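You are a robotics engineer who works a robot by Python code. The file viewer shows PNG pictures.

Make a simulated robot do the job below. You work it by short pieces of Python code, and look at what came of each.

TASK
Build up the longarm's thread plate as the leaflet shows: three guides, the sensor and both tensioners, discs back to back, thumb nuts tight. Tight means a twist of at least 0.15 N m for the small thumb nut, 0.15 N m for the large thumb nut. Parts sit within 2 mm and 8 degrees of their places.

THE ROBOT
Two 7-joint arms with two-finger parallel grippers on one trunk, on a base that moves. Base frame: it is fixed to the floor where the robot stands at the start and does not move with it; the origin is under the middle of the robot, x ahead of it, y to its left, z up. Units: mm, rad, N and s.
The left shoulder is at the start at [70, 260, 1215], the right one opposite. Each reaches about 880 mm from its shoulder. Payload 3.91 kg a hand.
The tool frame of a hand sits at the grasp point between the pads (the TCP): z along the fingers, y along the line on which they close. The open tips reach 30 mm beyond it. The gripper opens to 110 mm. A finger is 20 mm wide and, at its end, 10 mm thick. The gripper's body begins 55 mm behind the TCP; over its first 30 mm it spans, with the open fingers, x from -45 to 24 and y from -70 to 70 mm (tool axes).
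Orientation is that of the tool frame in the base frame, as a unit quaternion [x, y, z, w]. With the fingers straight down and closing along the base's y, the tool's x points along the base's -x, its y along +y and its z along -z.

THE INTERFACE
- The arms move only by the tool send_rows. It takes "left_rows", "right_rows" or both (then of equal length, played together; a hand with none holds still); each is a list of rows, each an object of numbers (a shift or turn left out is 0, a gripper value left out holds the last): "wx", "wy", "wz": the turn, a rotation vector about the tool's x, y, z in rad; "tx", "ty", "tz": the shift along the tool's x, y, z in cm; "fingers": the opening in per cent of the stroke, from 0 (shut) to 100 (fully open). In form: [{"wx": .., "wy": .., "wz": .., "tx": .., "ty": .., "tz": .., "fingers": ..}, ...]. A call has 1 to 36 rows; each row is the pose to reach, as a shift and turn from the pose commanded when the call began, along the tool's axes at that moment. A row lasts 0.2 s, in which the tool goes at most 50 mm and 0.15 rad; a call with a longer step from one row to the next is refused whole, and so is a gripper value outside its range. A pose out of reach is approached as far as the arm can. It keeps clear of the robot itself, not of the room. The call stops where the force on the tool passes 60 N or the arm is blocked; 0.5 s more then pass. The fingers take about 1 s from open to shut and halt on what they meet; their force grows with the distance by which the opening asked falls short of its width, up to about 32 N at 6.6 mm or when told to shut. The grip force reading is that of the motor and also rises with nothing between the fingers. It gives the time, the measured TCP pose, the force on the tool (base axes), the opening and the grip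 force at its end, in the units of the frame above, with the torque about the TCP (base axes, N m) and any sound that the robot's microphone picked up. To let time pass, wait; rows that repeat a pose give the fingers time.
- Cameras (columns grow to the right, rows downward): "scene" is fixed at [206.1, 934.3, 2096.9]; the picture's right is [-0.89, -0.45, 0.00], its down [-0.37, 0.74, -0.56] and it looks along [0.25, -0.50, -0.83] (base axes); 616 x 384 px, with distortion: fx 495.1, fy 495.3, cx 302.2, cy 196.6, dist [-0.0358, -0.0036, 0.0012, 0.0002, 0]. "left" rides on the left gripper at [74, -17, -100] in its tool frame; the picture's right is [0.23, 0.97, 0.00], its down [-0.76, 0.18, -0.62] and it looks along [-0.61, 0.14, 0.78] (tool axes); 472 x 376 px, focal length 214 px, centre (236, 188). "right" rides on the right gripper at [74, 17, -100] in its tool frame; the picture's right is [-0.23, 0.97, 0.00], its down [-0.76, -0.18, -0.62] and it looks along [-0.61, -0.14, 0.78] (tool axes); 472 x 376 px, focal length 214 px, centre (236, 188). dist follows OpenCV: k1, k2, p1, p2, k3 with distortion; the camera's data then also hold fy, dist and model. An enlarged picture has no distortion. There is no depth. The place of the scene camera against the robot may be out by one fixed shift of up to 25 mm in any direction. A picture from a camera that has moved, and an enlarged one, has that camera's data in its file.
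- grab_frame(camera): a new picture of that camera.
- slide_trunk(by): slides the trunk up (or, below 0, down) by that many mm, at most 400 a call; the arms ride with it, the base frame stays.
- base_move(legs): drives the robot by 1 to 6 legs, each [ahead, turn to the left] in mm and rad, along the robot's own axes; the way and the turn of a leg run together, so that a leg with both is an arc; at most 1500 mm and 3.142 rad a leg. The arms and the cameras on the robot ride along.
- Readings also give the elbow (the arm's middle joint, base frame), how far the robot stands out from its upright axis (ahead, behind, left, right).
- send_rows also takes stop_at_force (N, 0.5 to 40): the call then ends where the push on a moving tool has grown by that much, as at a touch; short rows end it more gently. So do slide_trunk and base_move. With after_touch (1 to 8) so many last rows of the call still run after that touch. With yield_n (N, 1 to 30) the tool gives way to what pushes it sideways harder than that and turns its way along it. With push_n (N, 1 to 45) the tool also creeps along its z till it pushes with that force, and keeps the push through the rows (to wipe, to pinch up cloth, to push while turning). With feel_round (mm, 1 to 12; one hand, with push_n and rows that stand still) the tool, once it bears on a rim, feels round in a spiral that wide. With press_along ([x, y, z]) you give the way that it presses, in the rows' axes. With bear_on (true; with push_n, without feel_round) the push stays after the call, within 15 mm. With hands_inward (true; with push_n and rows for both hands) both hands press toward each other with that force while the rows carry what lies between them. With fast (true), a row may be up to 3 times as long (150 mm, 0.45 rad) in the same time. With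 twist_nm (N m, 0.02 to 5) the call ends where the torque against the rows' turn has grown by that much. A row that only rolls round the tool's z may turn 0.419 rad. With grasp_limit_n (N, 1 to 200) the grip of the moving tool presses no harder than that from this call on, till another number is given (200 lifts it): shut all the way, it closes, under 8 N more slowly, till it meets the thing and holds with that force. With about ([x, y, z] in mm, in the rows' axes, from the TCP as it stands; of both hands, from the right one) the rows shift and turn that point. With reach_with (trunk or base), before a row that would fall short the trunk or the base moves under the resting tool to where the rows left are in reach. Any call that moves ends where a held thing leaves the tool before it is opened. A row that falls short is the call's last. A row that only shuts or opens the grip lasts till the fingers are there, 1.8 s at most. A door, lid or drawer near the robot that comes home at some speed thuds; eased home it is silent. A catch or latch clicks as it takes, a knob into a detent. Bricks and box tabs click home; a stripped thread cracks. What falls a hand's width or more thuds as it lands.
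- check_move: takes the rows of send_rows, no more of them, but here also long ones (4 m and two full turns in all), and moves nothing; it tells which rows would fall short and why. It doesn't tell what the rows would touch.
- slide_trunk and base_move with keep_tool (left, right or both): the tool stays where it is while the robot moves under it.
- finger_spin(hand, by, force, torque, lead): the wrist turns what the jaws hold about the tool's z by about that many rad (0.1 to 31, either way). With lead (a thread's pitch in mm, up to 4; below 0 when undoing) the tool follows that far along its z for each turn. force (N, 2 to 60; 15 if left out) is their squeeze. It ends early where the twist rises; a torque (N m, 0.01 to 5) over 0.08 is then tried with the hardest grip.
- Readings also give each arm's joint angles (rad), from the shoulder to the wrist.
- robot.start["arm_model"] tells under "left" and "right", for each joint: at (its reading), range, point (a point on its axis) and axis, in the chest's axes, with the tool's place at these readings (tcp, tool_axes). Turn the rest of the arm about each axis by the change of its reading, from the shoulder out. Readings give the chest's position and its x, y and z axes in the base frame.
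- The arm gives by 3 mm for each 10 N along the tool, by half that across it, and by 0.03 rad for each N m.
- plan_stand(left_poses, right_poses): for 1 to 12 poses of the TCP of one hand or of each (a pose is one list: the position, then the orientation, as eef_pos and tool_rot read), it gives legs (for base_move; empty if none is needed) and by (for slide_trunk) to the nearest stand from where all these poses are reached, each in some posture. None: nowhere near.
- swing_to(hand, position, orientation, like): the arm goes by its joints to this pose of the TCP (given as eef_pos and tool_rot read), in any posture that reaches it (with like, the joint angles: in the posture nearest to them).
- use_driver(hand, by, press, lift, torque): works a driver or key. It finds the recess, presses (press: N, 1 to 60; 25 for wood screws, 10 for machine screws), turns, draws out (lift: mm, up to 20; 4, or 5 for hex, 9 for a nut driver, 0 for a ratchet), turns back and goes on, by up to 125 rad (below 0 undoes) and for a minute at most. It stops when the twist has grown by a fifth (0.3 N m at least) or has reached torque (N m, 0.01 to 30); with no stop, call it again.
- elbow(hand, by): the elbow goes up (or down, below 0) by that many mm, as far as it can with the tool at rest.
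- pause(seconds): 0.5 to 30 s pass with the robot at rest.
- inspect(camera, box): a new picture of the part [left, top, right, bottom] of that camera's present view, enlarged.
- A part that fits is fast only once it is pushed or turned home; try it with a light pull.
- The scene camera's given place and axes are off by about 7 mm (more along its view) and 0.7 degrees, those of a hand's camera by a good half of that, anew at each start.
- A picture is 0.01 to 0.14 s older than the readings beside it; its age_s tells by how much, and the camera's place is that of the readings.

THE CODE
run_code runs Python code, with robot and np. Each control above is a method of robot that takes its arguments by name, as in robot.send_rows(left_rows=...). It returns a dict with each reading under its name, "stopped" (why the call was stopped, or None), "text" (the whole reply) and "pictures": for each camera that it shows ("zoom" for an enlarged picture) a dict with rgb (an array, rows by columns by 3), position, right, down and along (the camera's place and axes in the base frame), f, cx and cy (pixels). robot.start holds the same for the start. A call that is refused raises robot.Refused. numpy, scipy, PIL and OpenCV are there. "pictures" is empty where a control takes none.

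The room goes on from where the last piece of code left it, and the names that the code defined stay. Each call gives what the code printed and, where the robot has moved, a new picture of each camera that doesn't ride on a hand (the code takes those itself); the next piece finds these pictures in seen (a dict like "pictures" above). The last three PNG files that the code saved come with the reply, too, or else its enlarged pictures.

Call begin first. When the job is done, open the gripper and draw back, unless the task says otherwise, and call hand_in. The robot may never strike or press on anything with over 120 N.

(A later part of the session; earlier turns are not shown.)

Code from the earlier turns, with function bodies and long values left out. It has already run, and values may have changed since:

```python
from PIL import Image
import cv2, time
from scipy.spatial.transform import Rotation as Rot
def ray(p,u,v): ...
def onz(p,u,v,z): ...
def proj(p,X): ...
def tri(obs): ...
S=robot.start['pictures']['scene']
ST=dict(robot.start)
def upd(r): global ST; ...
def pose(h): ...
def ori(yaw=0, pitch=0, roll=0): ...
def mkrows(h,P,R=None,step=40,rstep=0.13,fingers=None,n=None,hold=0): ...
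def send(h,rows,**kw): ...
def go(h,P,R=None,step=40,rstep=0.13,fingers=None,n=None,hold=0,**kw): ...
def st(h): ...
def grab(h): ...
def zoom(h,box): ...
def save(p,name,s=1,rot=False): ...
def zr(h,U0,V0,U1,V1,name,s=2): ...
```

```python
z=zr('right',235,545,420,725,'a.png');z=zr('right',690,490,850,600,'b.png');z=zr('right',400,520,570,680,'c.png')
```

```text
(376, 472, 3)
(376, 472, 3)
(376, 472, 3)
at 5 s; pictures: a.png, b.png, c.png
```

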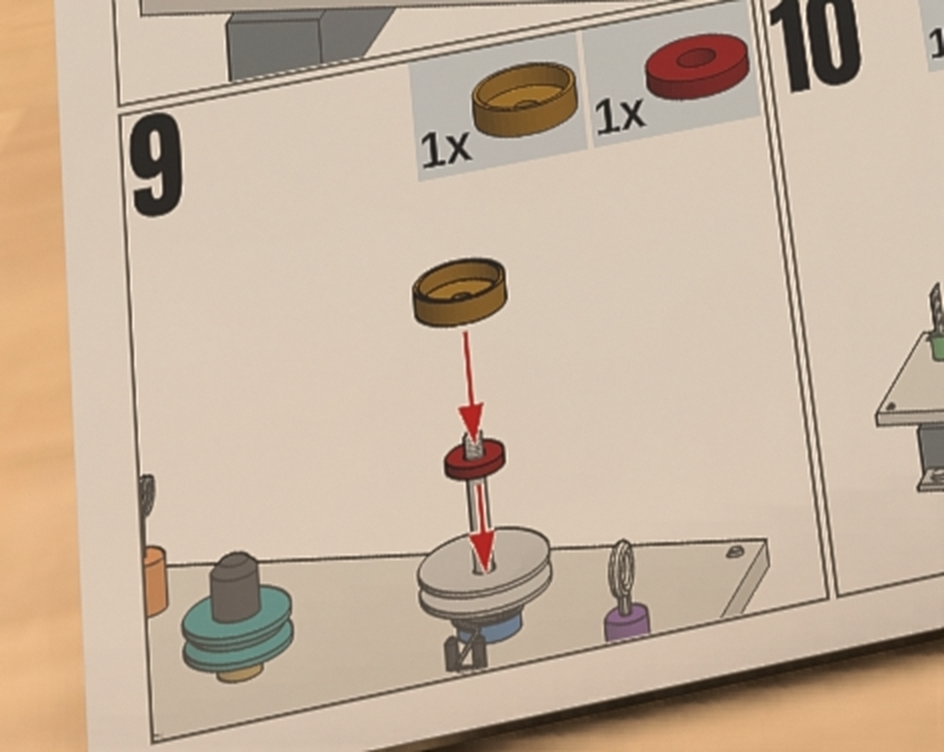

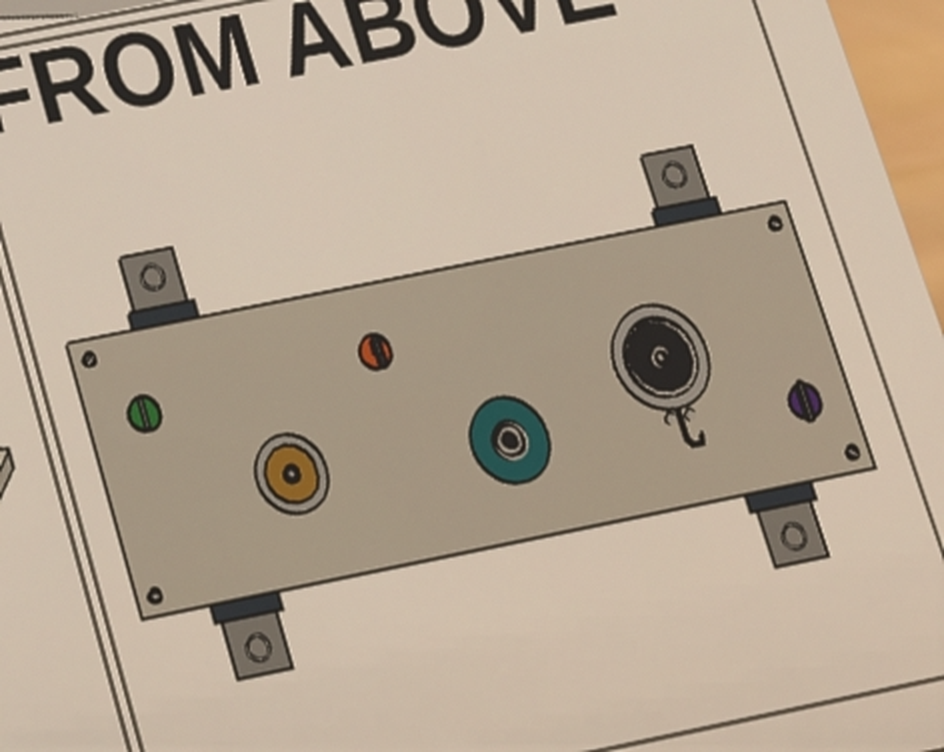

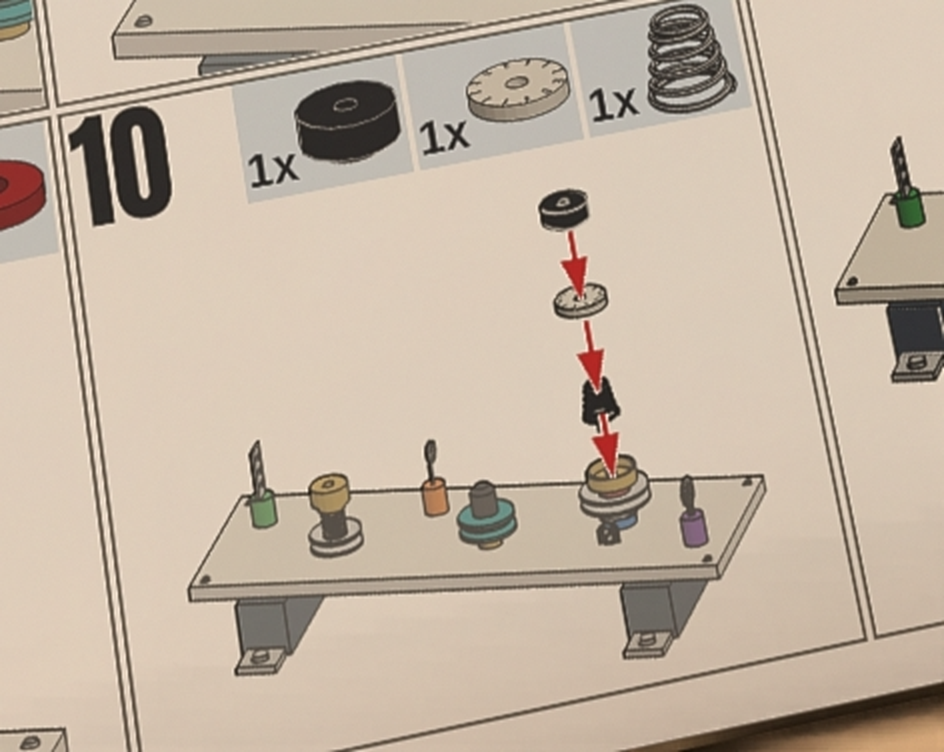

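```python
r=go('right',[520,-200,1150],ori(-5,10)); st('right'); print(ST['right_joint angles'])
for P in [[600,230,1080],[600,230,945],[620,-200,930],[480,-150,930],[740,640,930],[580,660,930],[660,0,930]]:
    for yaw in (-9,-50,40):
        print(P,yaw,robot.check_move(left_rows=mkrows('left',P,ori(yaw)))['text'][:300])
```

```text
right pos [ 535.2 -175.8 1138.6] zaxis [0.253, -0.023, -0.967] yaw -5.0 F [-0.3, 0.6, -0.4] T [0.0, 0.01, 0.02] w 109.8 gf 0.1 t 6.5
[2.559, 0.159, -2.555, 1.939, -0.607, 0.428, -3.014]
[600, 230, 1080] -9 left hand would fall short: row 9, 10 (row 9: joint 2, 5 at its end (1 is at the shoulder); short by 38.0 mm and 0.017 rad; another posture of the arm reaches the last pose; with reach_with the robot looks for a place from which the rows are in reach)
[600, 230, 1080] -50 left hand would fall short: row 9, 10 (row 9: joint 2, 5 at its end (1 is at the shoulder); short by 38.0 mm and 0.087 rad; another posture of the arm reaches the last pose; with reach_with the robot looks for a place from which the rows are in reach)
[600, 230, 1080] 40 left hand would fall short: row 6, 7, 8, 9, 10 (row 6: joint 5, 7 at its end (1 is at the shoulder); short by 5.0 mm and 0.017 rad; another posture of the arm reaches the last pose; with reach_with the robot looks for a place from which the rows are in reach)
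[600, 230, 945] -9 left hand would fall short: row 8, 9, 10 (row 8: joint 1, 2 at its end (1 is at the shoulder); short by 12.0 mm and 0.0 rad; another posture of the arm reaches the last pose; with reach_with the robot looks for a place from which the rows are in reach)
[600, 230, 945] -50 left hand would fall short: row 8, 9, 10 (row 8: joint 1, 2 at its end (1 is at the shoulder); short by 12.0 mm and 0.017 rad; another posture of the arm reaches the last pose; with reach_with the robot looks for a place from which the rows are in reach)
[600, 230, 945] 40 left hand would fall short: row 6, 7, 8, 9, 10 (row 6: joint 1, 7 at its end (1 is at the shoulder); short by 19.0 mm and 0.035 rad; another posture of the arm reaches the last pose; with reach_with the robot looks for a place from which the rows are in reach)
[620, -200, 930] -9 left hand would fall short: row 8, 9, 10, 11, 12, 13, 14, 15, 16, 17, 18, 19, 20 (row 8: joint 1, 2, 7 at its end (1 is at the shoulder); short by 11.0 mm and 0.0 rad; no clear posture reaches the last pose from here; with reach_with the robot looks for a place from which the rows are in reach)
[620, -200, 930] -50 left hand would fall short: row 8, 9, 10, 11, 12, 13, 14, 15, 16, 17, 18, 19, 20 (row 8: joint 1, 2 at its end (1 is at the shoulder); short by 7.0 mm and 0.0 rad; no clear posture reaches the last pose from here; with reach_with the robot looks for a place from which the rows are in reach)
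[620, -200, 930] 40 left hand would fall short: row 5, 6, 7, 8, 9, 10, 11, 12, 13, 14, 15, 16, 17, 18, 19, 20 (row 5: joint 5, 7 at its end (1 is at the shoulder); short by 26.0 mm and 0.017 rad; no clear posture reaches the last pose from here; with reach_with the robot looks for a place from which the rows are in rea
[480, -150, 930] -9 left hand would fall short: row 6, 7, 8, 9, 10, 11, 12, 13, 14, 15, 16, 17 (row 6: joint 2, 7 at its end (1 is at the shoulder); short by 32.0 mm and 0.0 rad; no clear posture reaches the last pose from here; it does with the tool turned by [-0.524, 0.087, 0.0] rad about the base axes; with reach_wi
[480, -150, 930] -50 left hand would fall short: row 8, 9, 10, 11, 12, 13, 14, 15, 16, 17 (row 8: joint 1, 2 at its end (1 is at the shoulder); short by 22.0 mm and 0.035 rad; no clear posture reaches the last pose from here; it does with the tool turned by [-0.401, -0.332, 0.0] rad about the base axes; with reach_with 
[480, -150, 930] 40 left hand would fall short: row 4, 5, 6, 7, 8, 9, 10, 11, 12, 13, 14, 15, 16, 17 (row 4: joint 2, 7 at its end (1 is at the shoulder); short by 18.0 mm and 0.017 rad; no clear posture reaches the last pose from here; it does with the tool turned by [-0.524, 0.052, 0.0] rad about the base axes; with 
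[740, 640, 930] -9 left hand would fall short: row 9, 10, 11, 12 (row 9: joint 1, 2 at its end (1 is at the shoulder); short by 35.0 mm and 0.017 rad; no clear posture reaches the last pose from here; it does with the base 200.0 mm ahead and 0.0 to the left; with reach_with the robot looks for a place from which the r
[740, 640, 930] -50 left hand would fall short: row 9, 10, 11, 12 (row 9: joint 1, 2 at its end (1 is at the shoulder); short by 35.0 mm and 0.07 rad; no clear posture reaches the last pose from here; it does with the base 200.0 mm ahead and 0.0 to the left; with reach_with the robot looks for a place from which the ro
[740, 640, 930] 40 left hand would fall short: row 9, 10, 11, 12 (row 9: joint 1, 2 at its end (1 is at the shoulder); short by 35.0 mm and 0.052 rad; no clear posture reaches the last pose from here; it does with the base 200.0 mm ahead and 0.0 to the left; with reach_with the robot looks for a place from which the r
[580, 660, 930] -9 left hand would fall short: row 9 (row 9: joint 1 at its end (1 is at the shoulder); short by 25.0 mm and 0.017 rad; another posture of the arm reaches the last pose; with reach_with the robot looks for a place from which the rows are in reach)
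[580, 660, 930] -50 left hand would fall short: row 9 (row 9: joint 1 at its end (1 is at the shoulder); short by 25.0 mm and 0.07 rad; another posture of the arm reaches the last pose; with reach_with the robot looks for a place from which the rows are in reach)
[580, 660, 930] 40 left hand would fall short: row 9 (row 9: joint 1, 7 at its end (1 is at the shoulder); short by 25.0 mm and 0.052 rad; another posture of the arm reaches the last pose; with reach_with the robot looks for a place from which the rows are in reach)
[660, 0, 930] -9 left hand would fall short: row 9, 10, 11, 12, 13, 14, 15, 16 (row 9: joint 1, 2 at its end (1 is at the shoulder); short by 41.0 mm and 0.017 rad; another posture of the arm reaches the last pose; with reach_with the robot looks for a place from which the rows are in reach)
[660, 0, 930] -50 left hand would fall short: row 9, 10, 11, 12, 13, 14, 15, 16 (row 9: joint 1, 2 at its end (1 is at the shoulder); short by 41.0 mm and 0.052 rad; another posture of the arm reaches the last pose; with reach_with the robot looks for a place from which the rows are in reach)
[660, 0, 930] 40 left hand would fall short: row 6, 7, 8, 9, 10, 11, 12, 13, 14, 15, 16 (row 6: joint 5, 7 at its end (1 is at the shoulder); short by 28.0 mm and 0.035 rad; another posture of the arm reaches the last pose; with reach_with the robot looks for a place from which the rows are in reach)
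at 6 s; pictures: scene
```

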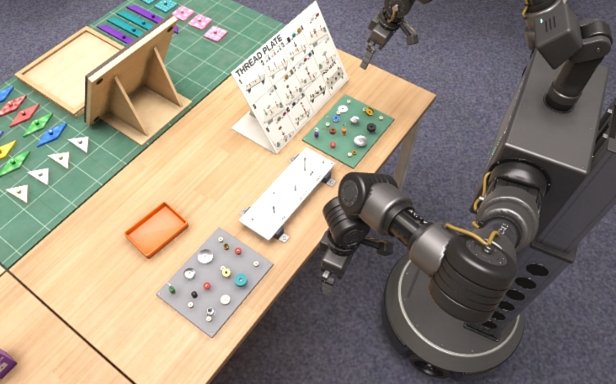

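```python
AM=robot.start['arm_model']
def fk(h,q,pts=False):
    m=AM[h]; R=np.eye(3); t=np.zeros(3); P=[]
    for i in range(7):
        a=np.array(m['axis'][i]);a=a/np.linalg.norm(a); p=np.array(m['point'][i])
        P.append(R@p+t)
        Ri=Rot.from_rotvec(a*(q[i]-m['at'][i])).as_matrix()
        t=R@(p-Ri@p)+t; R=R@Ri
    T=R@np.array(m['tcp'])+t; A=R@np.array(m['tool_axes']).T
    return (T,A,np.array(P)) if pts else (T,A)
from scipy.optimize import least_squares
def ik(h,P,R,q0,wm=0.3):
    rg=np.array(AM[h]['range']); mid=rg.mean(1); half=(rg[:,1]-rg[:,0])/2
    def f(q):
        T,A=fk(h,q)
        return np.r_[(T-P),200*(Rot.from_matrix(A)*R.inv()).as_rotvec(),wm*((q-mid)/half)**3]
    s=least_squares(f,np.clip(q0,rg[:,0]+1e-3,rg[:,1]-1e-3),bounds=(rg[:,0],rg[:,1]),max_nfev=100)
    return s.x,np.linalg.norm(s.fun[:6]),np.min(np.minimum(s.x-rg[:,0],rg[:,1]-s.x))
print(fk('right',ST['right_joint angles'])[0]+ST['chest position'],ST['right_eef_pos'])
for s in [(424,115),(436,96),(208,383),(300,272),(330,52)]: print(s,onz(S,*s,875))
rng=np.random.default_rng(0)
for h,sg in (('left',1),('right',-1)):
  for P in [[430,0,-270],[430,sg*330,-270]]:
    sols=[]
    for k in range(10):
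        rg=np.array(AM[h]['range']); q,e,m=ik(h,np.array(P),ori(0),rng.uniform(rg[:,0],rg[:,1]))
        if e<1 and not any(np.linalg.norm(q-s)<0.3 for s in sols):
            sols.append(q); print(h,P,q,'margin %.2f'%m,'elbow',fk(h,q,True)[2][3])
```

```text
[ 535.39 -174.53 1138.12] [535.2, -175.8, 1138.6]
(424, 115) [ 364.23 -284.51  875.  ]
(436, 96) [ 356.31 -389.64  875.  ]
(208, 383) [537.88 777.11 875.  ]
(300, 272) [474.07 418.94 875.  ]
(330, 52) [ 782.07 -431.11  875.  ]
left [430, 0, -270] [ 1.92 -0.07 -2.05  1.87 -0.99  0.19 -2.81] margin 0.20 elbow [427.87 206.41 114.75]
left [430, 330, -270] [ 1.93  0.84 -2.13  2.17 -1.2   0.04  2.84] margin 0.17 elbow [329.47 525.17  80.1 ]
left [430, 330, -270] [-1.01  2.43  0.65  2.18 -0.91  0.06  2.86] margin 0.14 elbow [335.79 493.5  137.47]
right [430, -330, -270] [ 1.93  0.84 -2.13  2.17 -1.2   0.04  2.84] margin 0.16 elbow [ 329.74 -525.3    80.15]
right [430, -330, -270] [-1.01  2.43  0.65  2.18 -0.91  0.06  2.86] margin 0.14 elbow [ 335.98 -493.75  137.29]
at 6 s; pictures: none, as the robot has not moved
```

```python
rg=np.array(AM['left']['range'])
for z in (-150,-280,-400):
  for x in (420,500):
    for y in (-130,100,450):
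        best=None
        for q0 in ([1.5,0.3,-1.5,1.8,-0.8,0.3,0],[1.9,0.8,-2.1,2.1,-1.2,0,0],[0.5,0.8,-0.8,1.8,0,1.2,0],[1.2,0.0,-1.5,1.5,-1,1,0]):
            q,e,m=ik('left',np.array([x,y,z]),ori(180),np.array(q0,float))
            if e<1 and (best is None or m>best[1]): best=(q,m)
        print(x,y,z,None if best is None else (best[0],round(best[1],2),fk('left',best[0],True)[2][3]))
```

```text
420 -130 -150 (array([ 2.16, -0.35, -1.9 ,  1.51, -1.05,  0.58,  0.34]), np.float64(0.06), array([363.23, 104.02, 183.96]))
420 100 -150 (array([ 2.19,  0.24, -1.97,  2.13, -1.06,  0.39,  0.3 ]), np.float64(0.39), array([382.62, 322.58, 206.08]))
420 450 -150 (array([-0.49,  2.28,  0.33,  2.08, -1.03,  0.4 , -0.66]), np.float64(0.29), array([214.43, 541.39, 209.89]))
500 -130 -150 (array([ 1.99, -0.4 , -1.87,  1.05, -1.36,  0.57, -0.11]), np.float64(0.0), array([380.66,  84.78, 130.14]))
500 100 -150 (array([ 2.15,  0.2 , -2.06,  1.82, -1.08,  0.46,  0.02]), np.float64(0.39), array([393.17, 306.93, 193.58]))
500 450 -150 (array([ 2.29,  0.88, -2.36,  1.73, -1.31,  0.4 , -0.84]), np.float64(0.16), array([277.86, 537.51, 154.48]))
420 -130 -280 (array([ 1.82, -0.38, -1.95,  1.46, -1.12,  0.28,  0.29]), np.float64(0.02), array([403.19,  93.  ,  72.27]))
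420 100 -280 (array([ 1.87,  0.2 , -2.05,  2.09, -1.07,  0.06,  0.27]), np.float64(0.4), array([433.81, 306.87,  97.64]))
420 450 -280 (array([ 1.95,  1.14, -2.16,  2.03, -1.29,  0.04, -0.72]), np.float64(0.18), array([245.29, 592.64,  51.75]))
500 -130 -280 (array([ 1.68, -0.4 , -1.86,  1.02, -1.34,  0.26, -0.14]), np.float64(0.0), array([405.52,  84.76,  28.87]))
500 100 -280 (array([ 1.85,  0.19, -2.07,  1.78, -1.08,  0.18, -0.  ]), np.float64(0.39), array([436.37, 304.4 ,  88.79]))
500 450 -280 (array([ 1.9 ,  0.96, -2.16,  1.71, -1.23,  0.14, -0.85]), np.float64(0.24), array([301.31, 554.9 ,  59.84]))
420 -130 -400 (array([ 1.46, -0.39, -1.97,  1.24, -1.2 ,  0.02,  0.09]), np.float64(0.01), array([405.02,  88.3 , -48.77]))
420 100 -400 (array([ 1.55,  0.19, -2.08,  1.91, -1.09, -0.18,  0.11]), np.float64(0.38), array([446.32, 303.99, -22.52]))
420 450 -400 (array([ 1.44,  1.12, -1.91,  1.85, -1.15, -0.18, -0.86]), np.float64(0.32), array([259.04, 587.28, -34.38]))
500 -130 -400 None
500 100 -400 (array([ 1.54,  0.18, -2.05,  1.61, -1.09, -0.04, -0.15]), np.float64(0.37), array([446.64, 300.16, -24.29]))
500 450 -400 (array([ 1.49,  0.94, -1.94,  1.55, -1.13, -0.04, -0.97]), np.float64(0.34), array([313.74, 549.14, -31.87]))
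at 6 s; pictures: none, as the robot has not moved
```

```python
for h,sg in (('left',1),('right',-1)):
    P=np.array([440,sg*300,1150.])
    q,e,m=ik(h,P-np.array(ST['chest position']),ori(180),np.array([2.2,0.6,-2.0,2.1,-1.1,0.5,0]))
    print(h,q,e,m)
    try:
        r=upd(robot.swing_to(hand=h,position=P.tolist(),orientation=ori(180).as_quat().tolist(),like=q.tolist())); print(r['stopped']); st(h); print(ST[h+'_joint angles'])
    except robot.Refused as ex: print('refused',ex)
print(r['text'])
```

```text
left [ 2.49  0.68 -2.2   2.1  -1.24  0.59 -0.28] 0.00031324106899991913 0.22361988420335233
None
left pos [ 439.3  299.9 1150.2] zaxis [-0.002, 0.0, -1.0] yaw -180.0 F [0.2, -0.5, 0.5] T [-0.02, 0.0, 0.04] w 110.1 gf 0.0 t 11.9
[2.485, 0.686, -2.197, 2.094, -1.246, 0.592, -0.284]
right [ 2.49  0.68 -2.2   2.1  -1.24  0.59 -0.29] 0.00031422650546451006 0.2228652746839317
None
right pos [ 439.7 -300.1 1150. ] zaxis [0.004, -0.002, -1.0] yaw 179.9 F [0.5, 0.3, 0.0] T [0.0, 0.03, 0.0] w 109.8 gf 0.1 t 15.4
[2.496, 0.681, -2.217, 2.101, -1.229, 0.586, -0.276]
t: 15.4
left_eef_pos: [439.1, 299.8, 1150.0]
left_tool_rot: [1.0, 0.001, -0.001, 0.0]
left_wrist_force: [-0.4, 0.4, 1.0]
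left_wrist_torque: [-0.01, 0.03, -0.01]
left_grip_width: 110.1
left_finger_force: 0.0
left_joint angles: [2.482, 0.686, -2.197, 2.096, -1.244, 0.588, -0.281]
left_elbow: [270.8, 478.2, 1447.8]
right_eef_pos: [439.7, -300.1, 1150.0]
right_tool_rot: [1.0, -0.001, 0.002, 0.001]
right_wrist_force: [0.5, 0.3, 0.0]
right_wrist_torque: [0.0, 0.03, 0.0]
right_grip_width: 109.8
right_finger_force: 0.1
right_joint angles: [2.496, 0.681, -2.217, 2.101, -1.229, 0.586, -0.276]
right_elbow: [273.9, -480.3, 1452.0]
trunk travel left (down, up): [-725.0, 215.0]
robot x, y, heading: [-0.7, 1.7, 0.001]
stands out: [541.0, 284.0, 560.0, 558.0]
chest position: [0.2, -0.2, 1215.6]
chest axes: [[1.0, 0.0, -0.0001], [0.0, 1.0, 0.0], [0.0001, 0.0, 1.0]]
at 15 s; pictures: scene
```

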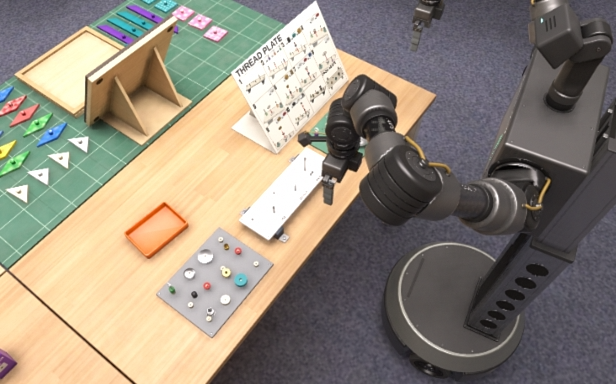

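```python
r=upd(robot.base_move(legs=[[0,np.radians(61.3)],[335,0],[0,np.radians(-70.6)]])); print(r['text'])
save(grab('left'),'a.png',2);save(grab('right'),'b.png',2)
```

```text
t: 23.6
left_eef_pos: [631.8, 548.7, 1149.4]
left_tool_rot: [0.998, -0.057, -0.001, 0.001]
left_wrist_force: [0.6, 0.5, 0.0]
left_wrist_torque: [0.0, -0.03, 0.0]
left_grip_width: 110.1
left_finger_force: 0.0
left_joint angles: [2.482, 0.688, -2.194, 2.096, -1.248, 0.588, -0.283]
left_elbow: [483.7, 751.2, 1449.7]
right_eef_pos: [562.4, -46.1, 1149.6]
right_tool_rot: [0.998, -0.058, 0.0, 0.002]
right_wrist_force: [-0.2, 0.1, 0.0]
right_wrist_torque: [-0.01, 0.01, -0.01]
right_grip_width: 109.8
right_finger_force: 0.0
right_joint angles: [2.496, 0.679, -2.215, 2.1, -1.23, 0.586, -0.281]
right_elbow: [372.0, -205.1, 1451.9]
trunk travel left (down, up): [-726.0, 214.0]
robot x, y, heading: [160.4, 302.2, -0.118]
stands out: [541.0, 284.0, 560.0, 558.0]
chest position: [160.3, 304.0, 1214.8]
chest axes: [[0.9931, -0.1174, -0.0002], [0.1174, 0.9931, -0.0003], [0.0002, 0.0002, 1.0]]
at 24 s; pictures: scene, a.png, b.png
```

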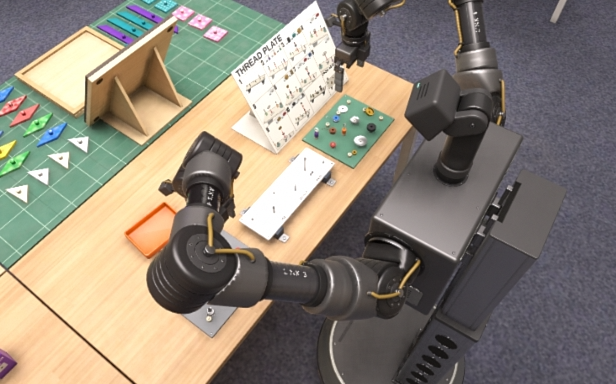

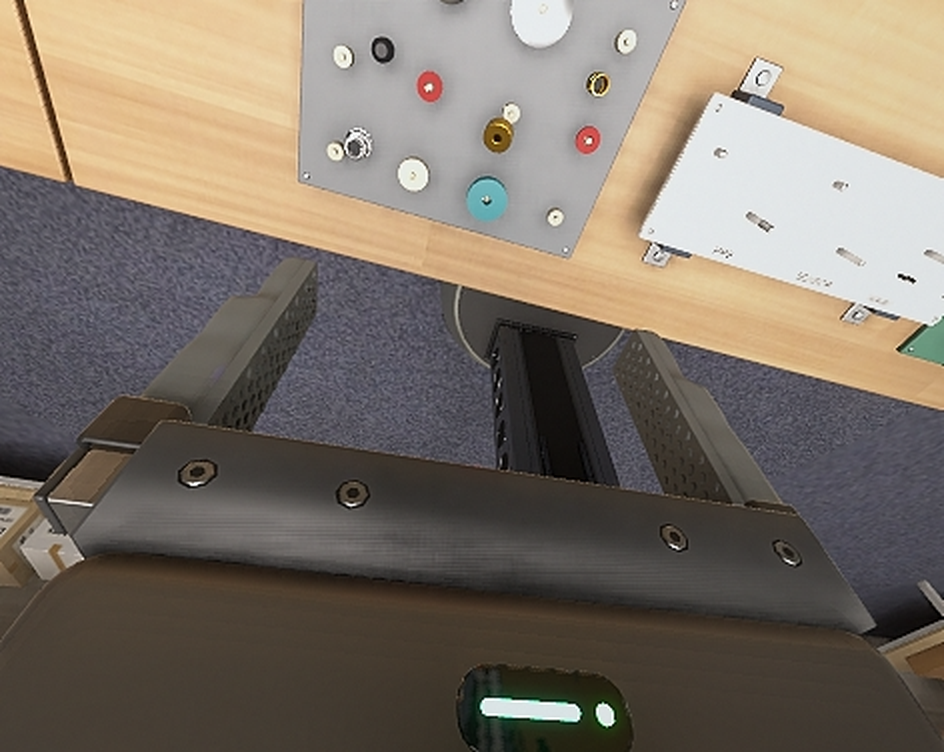

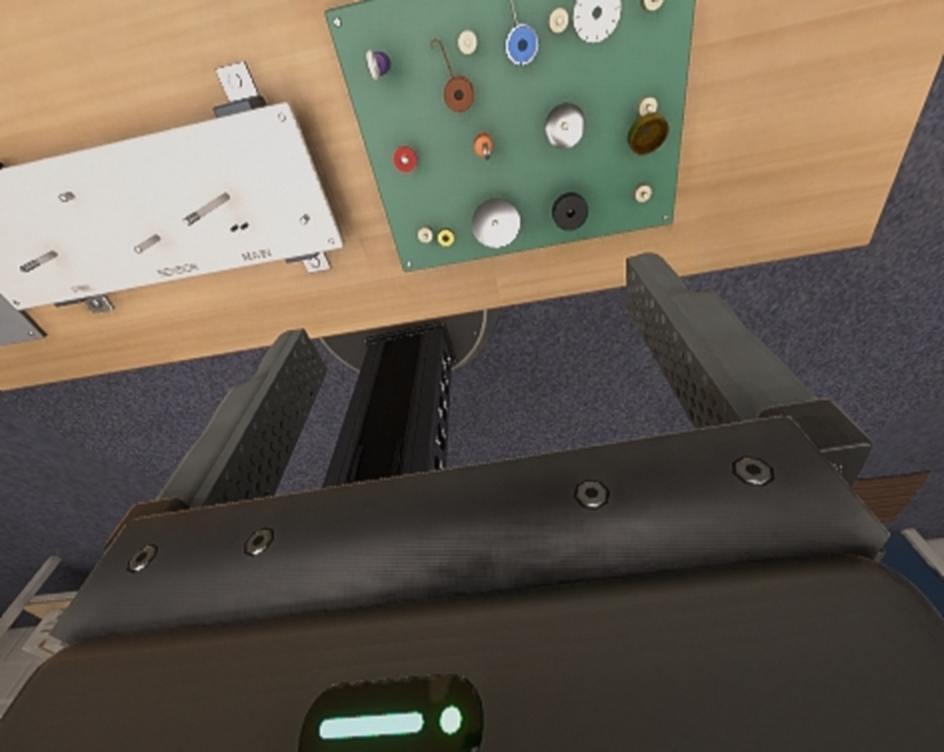

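```python
Y0=171.0
r=go('left',[590,250,1070],ori(Y0)); st('left'); print(ST['left_joint angles'])
L1=grab('left'); save(L1,'a.png',2)
z1=zoom('left',[120,20,260,130]); save(z1,'b.png',2)
z2=zoom('left',[240,50,380,160]); save(z2,'c.png',2)
print({k:(v.tolist() if hasattr(v,'tolist') else v) for k,v in z1.items() if k!='rgb'})
print({k:(v.tolist() if hasattr(v,'tolist') else v) for k,v in L1.items() if k!='rgb'}, ST['left_eef_pos'],ST['left_tool_rot'])
```

```text
left pos [ 589.1  247.6 1071. ] zaxis [-0.002, 0.002, -1.0] yaw 171.1 F [-0.3, 0.2, 0.3] T [0.02, 0.01, 0.0] w 110.1 gf 0.1 t 26.5
[2.176, -0.026, -1.937, 1.859, -1.033, 0.478, 0.291]
{'position': [664.1, 253.3, 1171.0], 'right': [0.0751, -0.9972, -0.0022], 'down': [-0.7793, -0.0601, 0.6239], 'along': [-0.6223, -0.0452, -0.7815], 'f': 722.7, 'cx': 391.1, 'cy': 569.0, 'age_s': 0.052}
{'position': [664.1, 253.3, 1171.0], 'right': [0.0751, -0.9972, -0.0022], 'down': [-0.7793, -0.0601, 0.6239], 'along': [-0.6223, -0.0452, -0.7815], 'f': 214.4, 'cx': 236.0, 'cy': 188.0, 'age_s': 0.052} [589.1, 247.6, 1071.0] [0.997, -0.078, -0.001, -0.001]
at 26 s; pictures: scene, a.png, b.png, c.png
```

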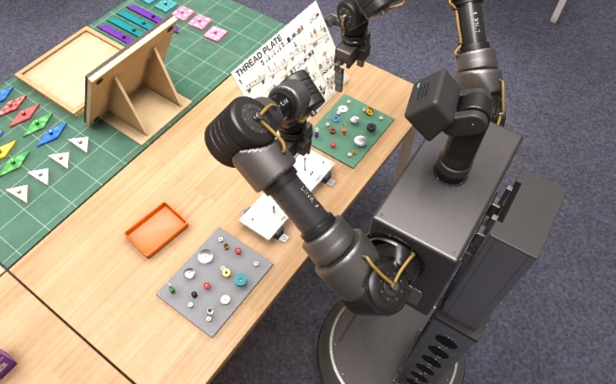

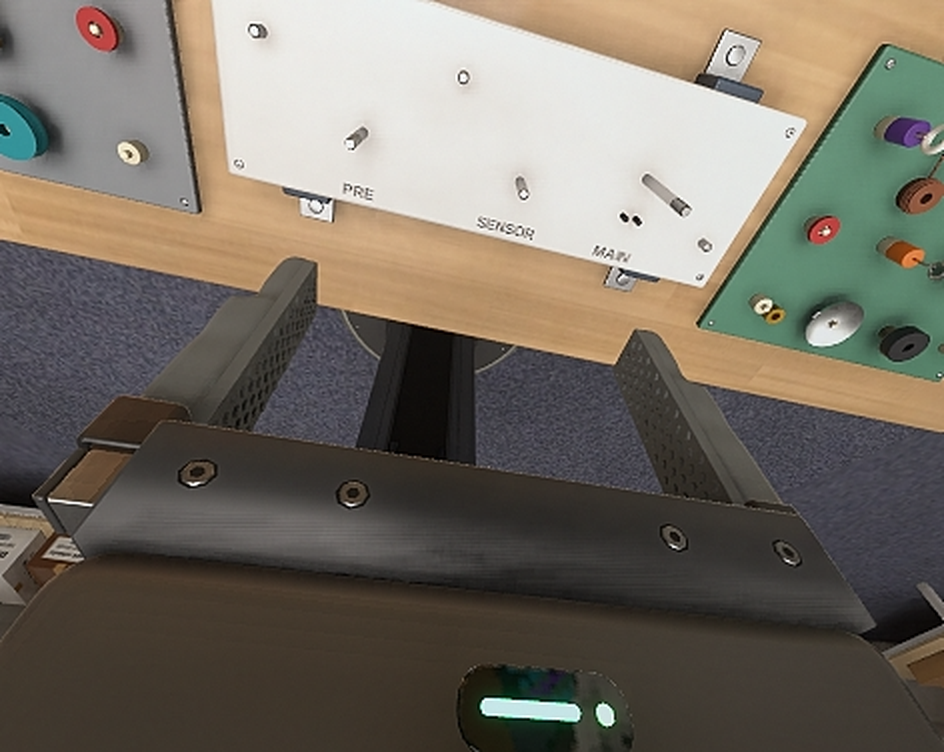

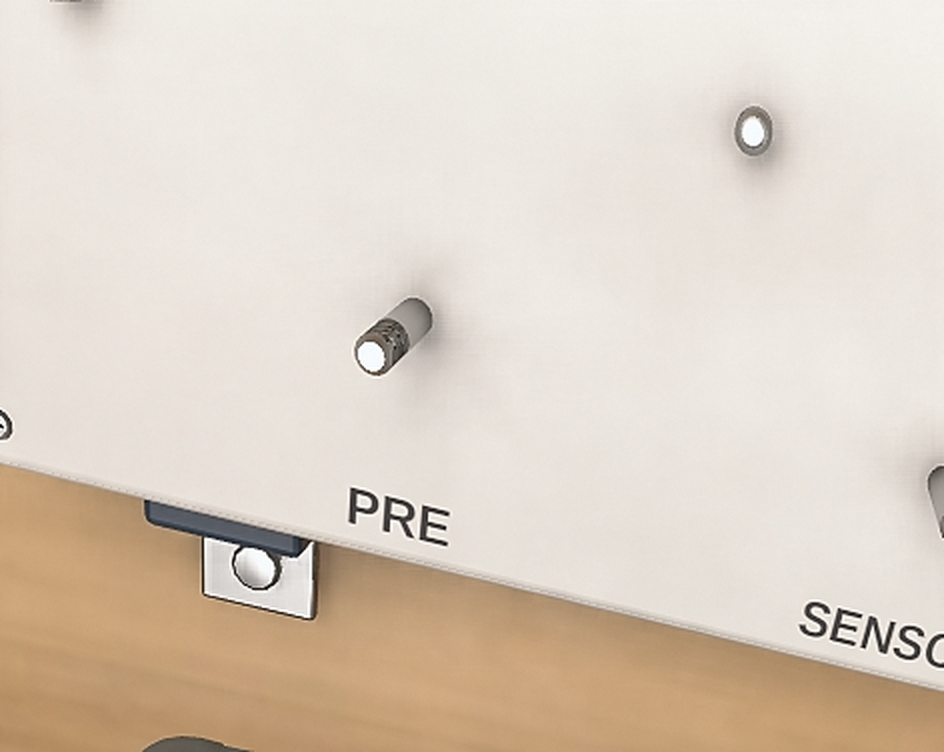

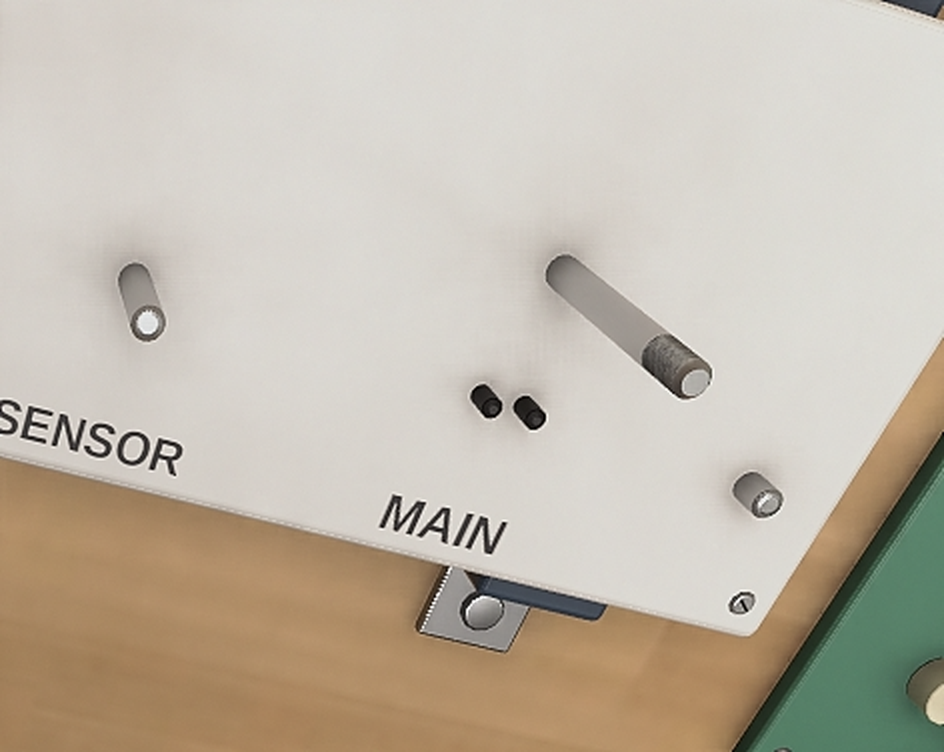

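```python
R1=grab('right')
for n,a,b in [('MAIN',(611,254),(257,255)),('SENSOR',(506,229),(178,269)),('PRE',(358,191),(81,288)),('s_nr',(699,277),(331,241)),('s_fr',(790,132),(282,117)),('maintop',(685,209),(189,219)),('g_nl',(711,324),(408,264)),('g_fl',(890,64),(337,21))]:
    print(n,tri([(L1,a[0]/2,a[1]/2),(R1,b[0]/2,b[1]/2)]))
for i in range(3):
    r=upd(robot.pause(seconds=0.5)); st('left')
for i in range(4):
    r=send('left',[dict(tx=0)]); st('left')
```

```text
MAIN (array([556.28, 152.46, 895.57]), [0.14779303263093355, 0.1477930326308362])
SENSOR (array([568.88, 224.67, 897.12]), [0.8082626286235469, 0.8082626286237327])
PRE (array([585.21, 316.75, 899.83]), [0.13650651704729816, 0.13650651704709793])
s_nr (array([544.67,  86.62, 894.78]), [0.5419992770443407, 0.5419992770441711])
s_fr (array([635.01,  71.23, 895.  ]), [0.7806009594637429, 0.7806009594638171])
maintop (array([605.19, 143.55, 953.42]), [0.7879837923242586, 0.7879837923242135])
g_nl (array([493.03,  42.81, 866.56]), [1.136846740749396, 1.136846740749426])
g_fl (array([670.01,  13.06, 865.89]), [1.4990076825727772, 1.4990076825726348])
left pos [ 589.1  247.3 1070.9] zaxis [0.0, 0.002, -1.0] yaw 171.1 F [0.3, 0.5, 1.4] T [0.02, 0.01, 0.02] w 110.1 gf 0.1 t 27.0
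left pos [ 589.1  247.2 1070.9] zaxis [-0.002, 0.002, -1.0] yaw 171.1 F [1.0, -0.1, 0.2] T [0.03, -0.01, 0.0] w 110.1 gf 0.1 t 27.5
left pos [ 589.1  247.2 1070.9] zaxis [-0.002, 0.002, -1.0] yaw 171.1 F [0.7, -0.1, -0.7] T [0.02, -0.03, -0.02] w 110.1 gf 0.1 t 28.0
left pos [ 588.9  247.8 1070.8] zaxis [0.0, 0.002, -1.0] yaw 171.1 F [0.3, -0.6, 0.2] T [-0.02, 0.02, -0.02] w 110.1 gf 0.1 t 28.8
left pos [ 588.8  247.9 1070.8] zaxis [0.0, 0.002, -1.0] yaw 171.1 F [0.4, 1.2, 0.9] T [-0.03, 0.05, 0.0] w 110.1 gf 0.1 t 29.1
left pos [ 588.9  247.9 1070.8] zaxis [-0.002, 0.002, -1.0] yaw 171.1 F [-0.1, -0.9, -0.2] T [-0.02, -0.01, 0.0] w 110.1 gf 0.1 t 29.4
left pos [ 588.9  247.9 1070.8] zaxis [-0.002, 0.002, -1.0] yaw 171.1 F [0.6, 0.0, 0.1] T [0.02, -0.01, 0.03] w 110.1 gf 0.1 t 29.7
at 30 s; pictures: scene
```

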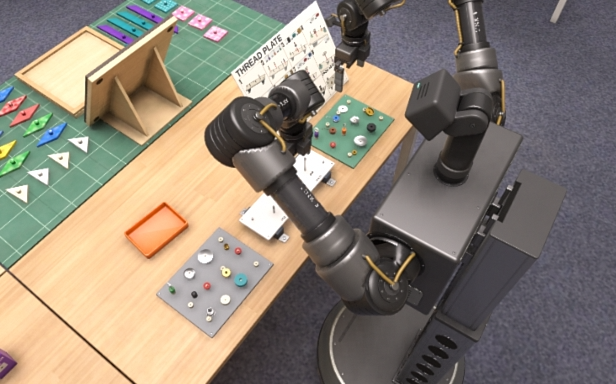

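```python
def Rcam(p):
    M=np.array([p['right'],p['down'],p['along']],float).T
    U,_,Vt=np.linalg.svd(M); return U@Vt
def boxfor(p,X,rad):
    uv=proj(p,X); d=(np.array(X)-p['position'])@np.array(p['along'])
    hh=max(31.5,rad*p['f']/d); hw=hh*472/376
    u=np.clip(uv[0],hw,472-hw); v=np.clip(uv[1],hh,376-hh)
    return [round(u-hw),round(v-hh),round(u+hw),round(v+hh)],uv,d
FEAT={'MAIN':[556.3,152.5,896.5],'SENSOR':[568.9,224.7,896.5],'PRE':[585.2,316.8,896.5]}
CAL={'left':[],'right':[]}
def collect(h,feats=FEAT):
    p=grab(h); e=dict(full=p,pos=np.array(ST[h+'_eef_pos']),q=np.array(ST[h+'_tool_rot']),z={})
    for n,X in feats.items():
        b,uv,d=boxfor(p,X,26)
        if d>30 and 12<uv[0]<460 and 8<uv[1]<215: e['z'][n]=zoom(h,b)
    CAL[h].append(e); return list(e['z'])
def ori2(yaw,a=0,b=0): # tilt about the tool's own y (a) and x (b), degrees
    return ori(yaw)*Rot.from_euler('yx',[a,b],degrees=True)
def try_go(h,P,R,**kw):
    rows=mkrows(h,P,R); t=robot.check_move(**{h+'_rows':rows})['text']
    if 'every row is in reach' not in t: print('SKIP',P,t[:160]); return False
    go(h,P,R,hold=2,**kw); return True
collect('left')
for P,R in [([585,260,1015],ori2(171)),([570,300,1015],ori2(130)),([575,260,1020],ori2(90)),([575,260,1040],ori2(90,20,0)),([600,250,1040],ori2(110,0,20)),([560,250,1090],ori2(130)),([530,250,1040],ori2(171,20)),([620,250,1040],ori2(171,-18)),([580,280,1040],ori2(171,0,-18)),([580,230,1015],ori2(215)),([580,250,1020],ori2(255)),([580,250,1080],ori2(255)),([580,280,1040],ori2(240,15,12)),([560,300,1010],ori2(200)),([540,250,1015],ori2(171))]:
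    if try_go('left',P,R): print(P,np.array(ST['left_eef_pos'])-P,collect('left'))
```

```text
[585, 260, 1015] [ 1.3  2.9 -0.4] ['MAIN', 'SENSOR', 'PRE']
[570, 300, 1015] [-0.3 -0.4  0.6] ['MAIN', 'SENSOR', 'PRE']
[575, 260, 1020] [ 1.   0.4 -2.1] ['SENSOR', 'PRE']
[575, 260, 1040] [-2.6  0.2 -0.2] ['MAIN', 'SENSOR', 'PRE']
[600, 250, 1040] [ 0.7 -0.5  0.5] ['MAIN', 'SENSOR', 'PRE']
[560, 250, 1090] [ 2.  -0.3  1. ] ['MAIN', 'SENSOR', 'PRE']
[530, 250, 1040] [-0.5  0.5  0.1] ['MAIN', 'SENSOR', 'PRE']
[620, 250, 1040] [-2.4  0.7 -1. ] ['MAIN', 'SENSOR', 'PRE']
[580, 280, 1040] [-0.3 -0.6  2.2] ['MAIN', 'SENSOR', 'PRE']
[580, 230, 1015] [ 3.2 -1.1 -1.8] ['MAIN', 'SENSOR', 'PRE']
[580, 250, 1020] [-2.   0.2  0.7] ['MAIN', 'SENSOR', 'PRE']
[580, 250, 1080] [ 1.2  0.8 -0.3] ['MAIN', 'SENSOR', 'PRE']
[580, 280, 1040] [-1.1  2.   1.1] ['SENSOR', 'PRE']
[560, 300, 1010] [ 0.8 -1.2 -0.4] ['MAIN', 'SENSOR', 'PRE']
[540, 250, 1015] [ 1.6 -0.9 -0.8] ['MAIN', 'SENSOR', 'PRE']
at 55 s; pictures: scene, 167_zoom.png, 168_zoom.png, 169_zoom.png
```

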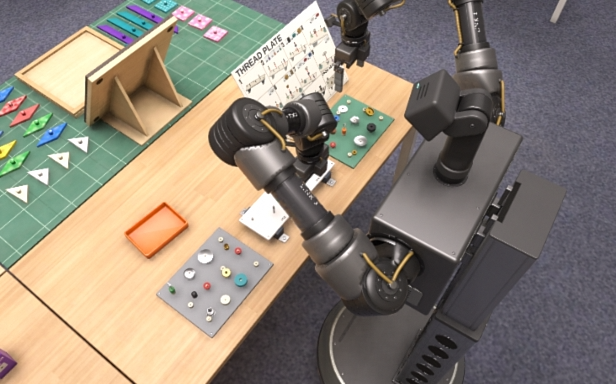

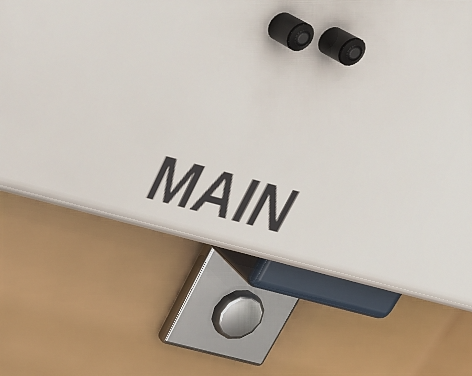

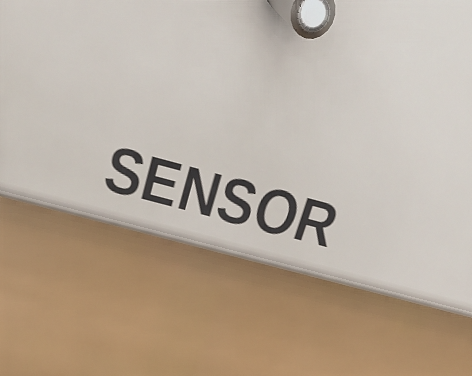

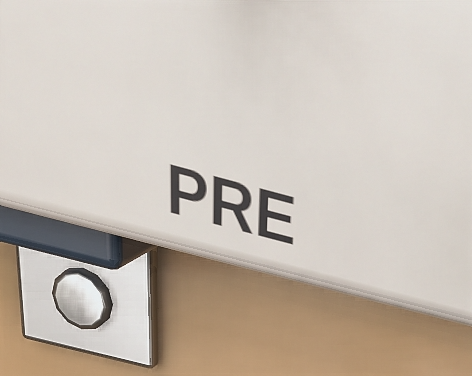

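```python
HE={'left':np.zeros(6),'right':np.zeros(6)}  # correction in given-camera frame: t(3), rotvec(3)
def cor(p,h,he=None):
    he=HE[h] if he is None else he
    R=Rcam(p); q=dict(p); R2=R@Rot.from_rotvec(he[3:6]).as_matrix()
    q['position']=np.array(p['position'])+R@he[:3]; q['right'],q['down'],q['along']=R2.T
    return q
PA=np.radians(-9.8); EU=np.array([np.sin(PA),-np.cos(PA),0]); EV=np.array([-np.cos(PA),-np.sin(PA),0]) # EU: to the right, EV: toward the robot
def rect(p,X,hw,hh=None,res=0.1,eu=None,ev=None):
    hh=hw if hh is None else hh; eu=EU if eu is None else eu; ev=EV if ev is None else ev
    a=np.arange(-round(hw/res),round(hw/res)+1)*res; b=np.arange(-round(hh/res),round(hh/res)+1)*res
    A,B=np.meshgrid(a,b); W=np.array(X,float)+A[...,None]*eu+B[...,None]*ev
    uv=proj(p,W.reshape(-1,3)).reshape(A.shape+(2,)).astype(np.float32)-0.5
    return cv2.remap(np.asarray(p['rgb']).astype(np.uint8),uv[...,0],uv[...,1],cv2.INTER_CUBIC)
def gray(a): return cv2.cvtColor(a,cv2.COLOR_RGB2GRAY).astype(np.float32)
def match(img,tpl):
    m=cv2.matchTemplate(img,tpl,cv2.TM_CCOEFF_NORMED); _,mx,_,(x,y)=cv2.minMaxLoc(m)
    dx=dy=0
    if 0<x<m.shape[1]-1 and 0<y<m.shape[0]-1:
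        dx=(m[y,x-1]-m[y,x+1])/(2*(m[y,x-1]-2*m[y,x]+m[y,x+1])); dy=(m[y-1,x]-m[y+1,x])/(2*(m[y-1,x]-2*m[y,x]+m[y+1,x]))
    return x+dx-(m.shape[1]-1)/2,y+dy-(m.shape[0]-1)/2,mx
HW={'MAIN':13,'SENSOR':20,'PRE':11}
ref=CAL['left'][-1]
TPL={}
for n in FEAT:
    g=gray(rect(ref['z'][n],FEAT[n],HW[n]+4,6)); ys,xs=np.nonzero(g<110); 
    c=np.array(FEAT[n])+EU*((xs.min()+xs.max())/2-(g.shape[1]-1)/2)*.1+EV*((ys.min()+ys.max())/2-(g.shape[0]-1)/2)*.1
    TPL[n]=gray(rect(ref['z'][n],c,HW[n],4.5)); FEAT[n]=c
Image.fromarray(np.hstack([TPL[n] for n in TPL]).astype(np.uint8)).save('a.png')
def getobs(h,srch=8):
    O=[]
    for i,e in enumerate(CAL[h]):
        for n,z in e['z'].items():
            c=cor(z,h); g=gray(rect(c,FEAT[n],HW[n]+srch,4.5+srch)); dx,dy,mx=match(g,TPL[n])
            if mx>0.8: O.append((h,i,n,z,proj(c,FEAT[n]+EU*dx*.1+EV*dy*.1),mx))
    return O
def solve(O,hs):
    ns=list(FEAT)
    def f(x):
        out=[]
        for h,i,n,z,uv,mx in O:
            k=hs.index(h); c=cor(z,h,x[9+6*k:15+6*k]); X=x[3*ns.index(n):][:3]
            o,d=ray(c,*uv); v=X-o; out.append(v-d*(v@d))
        return np.concatenate(out)
    x0=np.r_[np.concatenate([FEAT[n] for n in ns]),np.concatenate([HE[h] for h in hs])]
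    s=least_squares(f,x0,x_scale='jac'); cov=np.linalg.inv(s.jac.T@s.jac)*np.mean(s.fun**2)*1.5
    for j,n in enumerate(ns): FEAT[n]=s.x[3*j:3*j+3]
    for k,h in enumerate(hs): HE[h]=s.x[9+6*k:15+6*k]
    return s.fun.reshape(-1,3),np.sqrt(np.diag(cov))
for it in range(2):
    O=getobs('left'); res,sd=solve(O,['left']); print(len(O),np.sqrt((res**2).sum(1).mean()),FEAT,HE['left'][:3],np.degrees(HE['left'][3:]),sd[:12],np.degrees(sd[12:]))
for o,r_ in zip(O,res): print(o[1],o[2],round(o[5],2),r_)
```

```text
45 0.8136059784181976 {'MAIN': array([556.92, 152.33, 887.65]), 'SENSOR': array([569.6 , 226.87, 887.56]), 'PRE': array([586.08, 322.53, 887.82])} [-0.58 -2.6  -3.6 ] [ 0.03 -0.32  0.15] [0.33 0.47 0.82 0.2  0.21 0.77 0.26 0.28 0.78 0.9  0.86 0.68] [0.17 0.19 0.15]
Traceback (most recent call last):
  File "code19", line 51, in <module>
    O=getobs('left'); res,sd=solve(O,['left']); print(len(O),np.sqrt((res**2).sum(1).mean()),FEAT,HE['left'][:3],np.degrees(HE['left'][3:]),sd[:12],np.degrees(sd[12:]))
                             ~~~~~^^^^^^^^^^^^
  File "code19", line 46, in solve
    s=least_squares(f,x0,x_scale='jac'); cov=np.linalg.inv(s.jac.T@s.jac)*np.mean(s.fun**2)*1.5
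                                             ~~~~~~~~~~~~~^^^^^^^^^^^^^^^
numpy.linalg.LinAlgError: Singular matrix
at 55 s; pictures: a.png
```

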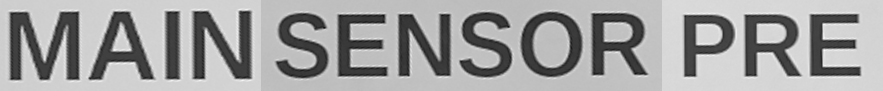

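```python
def mktpl():
    for n in FEAT:
        c0=cor(ref['z'][n],'left')
        g=gray(rect(c0,FEAT[n],HW[n]+4,6)); ys,xs=np.nonzero(g<110)
        c=np.array(FEAT[n])+EU*((xs.min()+xs.max())/2-(g.shape[1]-1)/2)*.1+EV*((ys.min()+ys.max())/2-(g.shape[0]-1)/2)*.1
        TPL[n]=gray(rect(c0,c,HW[n],4.5))
HW={'MAIN':14.5,'SENSOR':22,'PRE':12}
for it in range(3):
    mktpl(); O=getobs('left'); res,sd=solve(O,['left']); print(len(O),np.sqrt((res**2).sum(1).mean()),FEAT,HE['left'][:3],np.degrees(HE['left'][3:]),sd[:12],np.degrees(sd[12:]))
for o,r_ in zip(O,res): print(o[1],o[2],round(o[5],2),r_)
Image.fromarray(np.hstack([TPL[n] for n in TPL]).astype(np.uint8)).save('a.png')
```

```text
45 0.8143598251806587 {'MAIN': array([556.91, 152.33, 887.64]), 'SENSOR': array([569.64, 226.85, 887.56]), 'PRE': array([586.07, 322.58, 887.83])} [-0.57 -2.59 -3.6 ] [ 0.03 -0.32  0.15] [0.33 0.47 0.82 0.2  0.21 0.77 0.26 0.28 0.78 0.9  0.86 0.68] [0.17 0.19 0.15]
45 0.8141173544496058 {'MAIN': array([556.91, 152.33, 887.64]), 'SENSOR': array([569.69, 226.89, 887.57]), 'PRE': array([586.05, 322.53, 887.83])} [-0.56 -2.58 -3.6 ] [ 0.03 -0.32  0.15] [0.33 0.47 0.82 0.2  0.21 0.77 0.26 0.28 0.78 0.9  0.86 0.68] [0.17 0.19 0.15]
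45 0.8139839994507748 {'MAIN': array([556.91, 152.33, 887.64]), 'SENSOR': array([569.67, 226.83, 887.57]), 'PRE': array([586.09, 322.57, 887.83])} [-0.57 -2.58 -3.6 ] [ 0.03 -0.32  0.15] [0.33 0.47 0.82 0.2  0.21 0.77 0.26 0.28 0.78 0.9  0.86 0.68] [0.17 0.19 0.15]
0 MAIN 0.99 [ 0.39  0.91 -0.48]
0 SENSOR 0.98 [ 0.58  0.79 -0.28]
0 PRE 0.99 [ 0.72  0.69 -0.05]
1 MAIN 0.99 [ 0.45 -0.52  0.05]
1 SENSOR 0.99 [ 0.39 -0.57 -0.06]
1 PRE 0.99 [ 0.25 -0.46 -0.19]
2 MAIN 0.99 [-1.01 -0.05  0.36]
2 SENSOR 0.98 [-0.99  0.01  0.27]
2 PRE 0.99 [-0.99  0.18  0.26]
3 SENSOR 0.99 [0.32 0.82 0.12]
3 PRE 0.99 [0.29 0.58 0.34]
4 MAIN 0.99 [-0.61 -0.67  0.24]
4 SENSOR 0.98 [-0.59 -1.03  0.03]
4 PRE 0.99 [-0.49 -1.09 -0.39]
5 MAIN 0.99 [-0.48 -0.23  0.12]
5 SENSOR 0.99 [-0.48 -0.32  0.01]
5 PRE 0.98 [-0.5  -0.27 -0.11]
6 MAIN 0.99 [ 0.34  0.29 -0.12]
6 SENSOR 0.99 [ 0.23  0.18 -0.03]
6 PRE 0.99 [0.1  0.2  0.06]
7 MAIN 0.99 [ 0.13 -0.24  0.09]
7 SENSOR 0.98 [ 0.21 -0.26  0.04]
7 PRE 0.99 [ 0.34 -0.21 -0.02]
8 MAIN 0.99 [-0.19  0.4  -0.04]
8 SENSOR 0.99 [-0.05  0.32 -0.  ]
8 PRE 0.99 [-0.02  0.26  0.09]
9 MAIN 0.99 [-0.17  0.65 -0.36]
9 SENSOR 0.99 [-0.06  0.82 -0.27]
9 PRE 0.99 [0.07 0.93 0.01]
10 MAIN 0.99 [-0.15  0.07  0.01]
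10 SENSOR 0.99 [-0.22  0.07  0.04]
10 PRE 0.99 [-0.36  0.08  0.09]
11 MAIN 0.99 [-0.52  0.25 -0.14]
11 SENSOR 0.99 [-0.58  0.15 -0.04]
11 PRE 0.99 [-0.53  0.21 -0.02]
12 MAIN 0.99 [ 1.25 -1.    0.5 ]
12 SENSOR 0.98 [ 1.12 -1.38  0.44]
12 PRE 0.99 [ 1.06 -1.51  0.05]
13 SENSOR 0.98 [-0.46 -0.06  0.09]
13 PRE 0.98 [-0.44 -0.1   0.04]
14 SENSOR 0.99 [ 0.1   0.37 -0.22]
14 PRE 0.98 [ 0.16  0.55 -0.08]
15 MAIN 0.99 [ 0.58  0.14 -0.23]
15 SENSOR 0.99 [ 0.49  0.09 -0.12]
15 PRE 0.99 [ 0.32 -0.04 -0.06]
at 55 s; pictures: a.png
```

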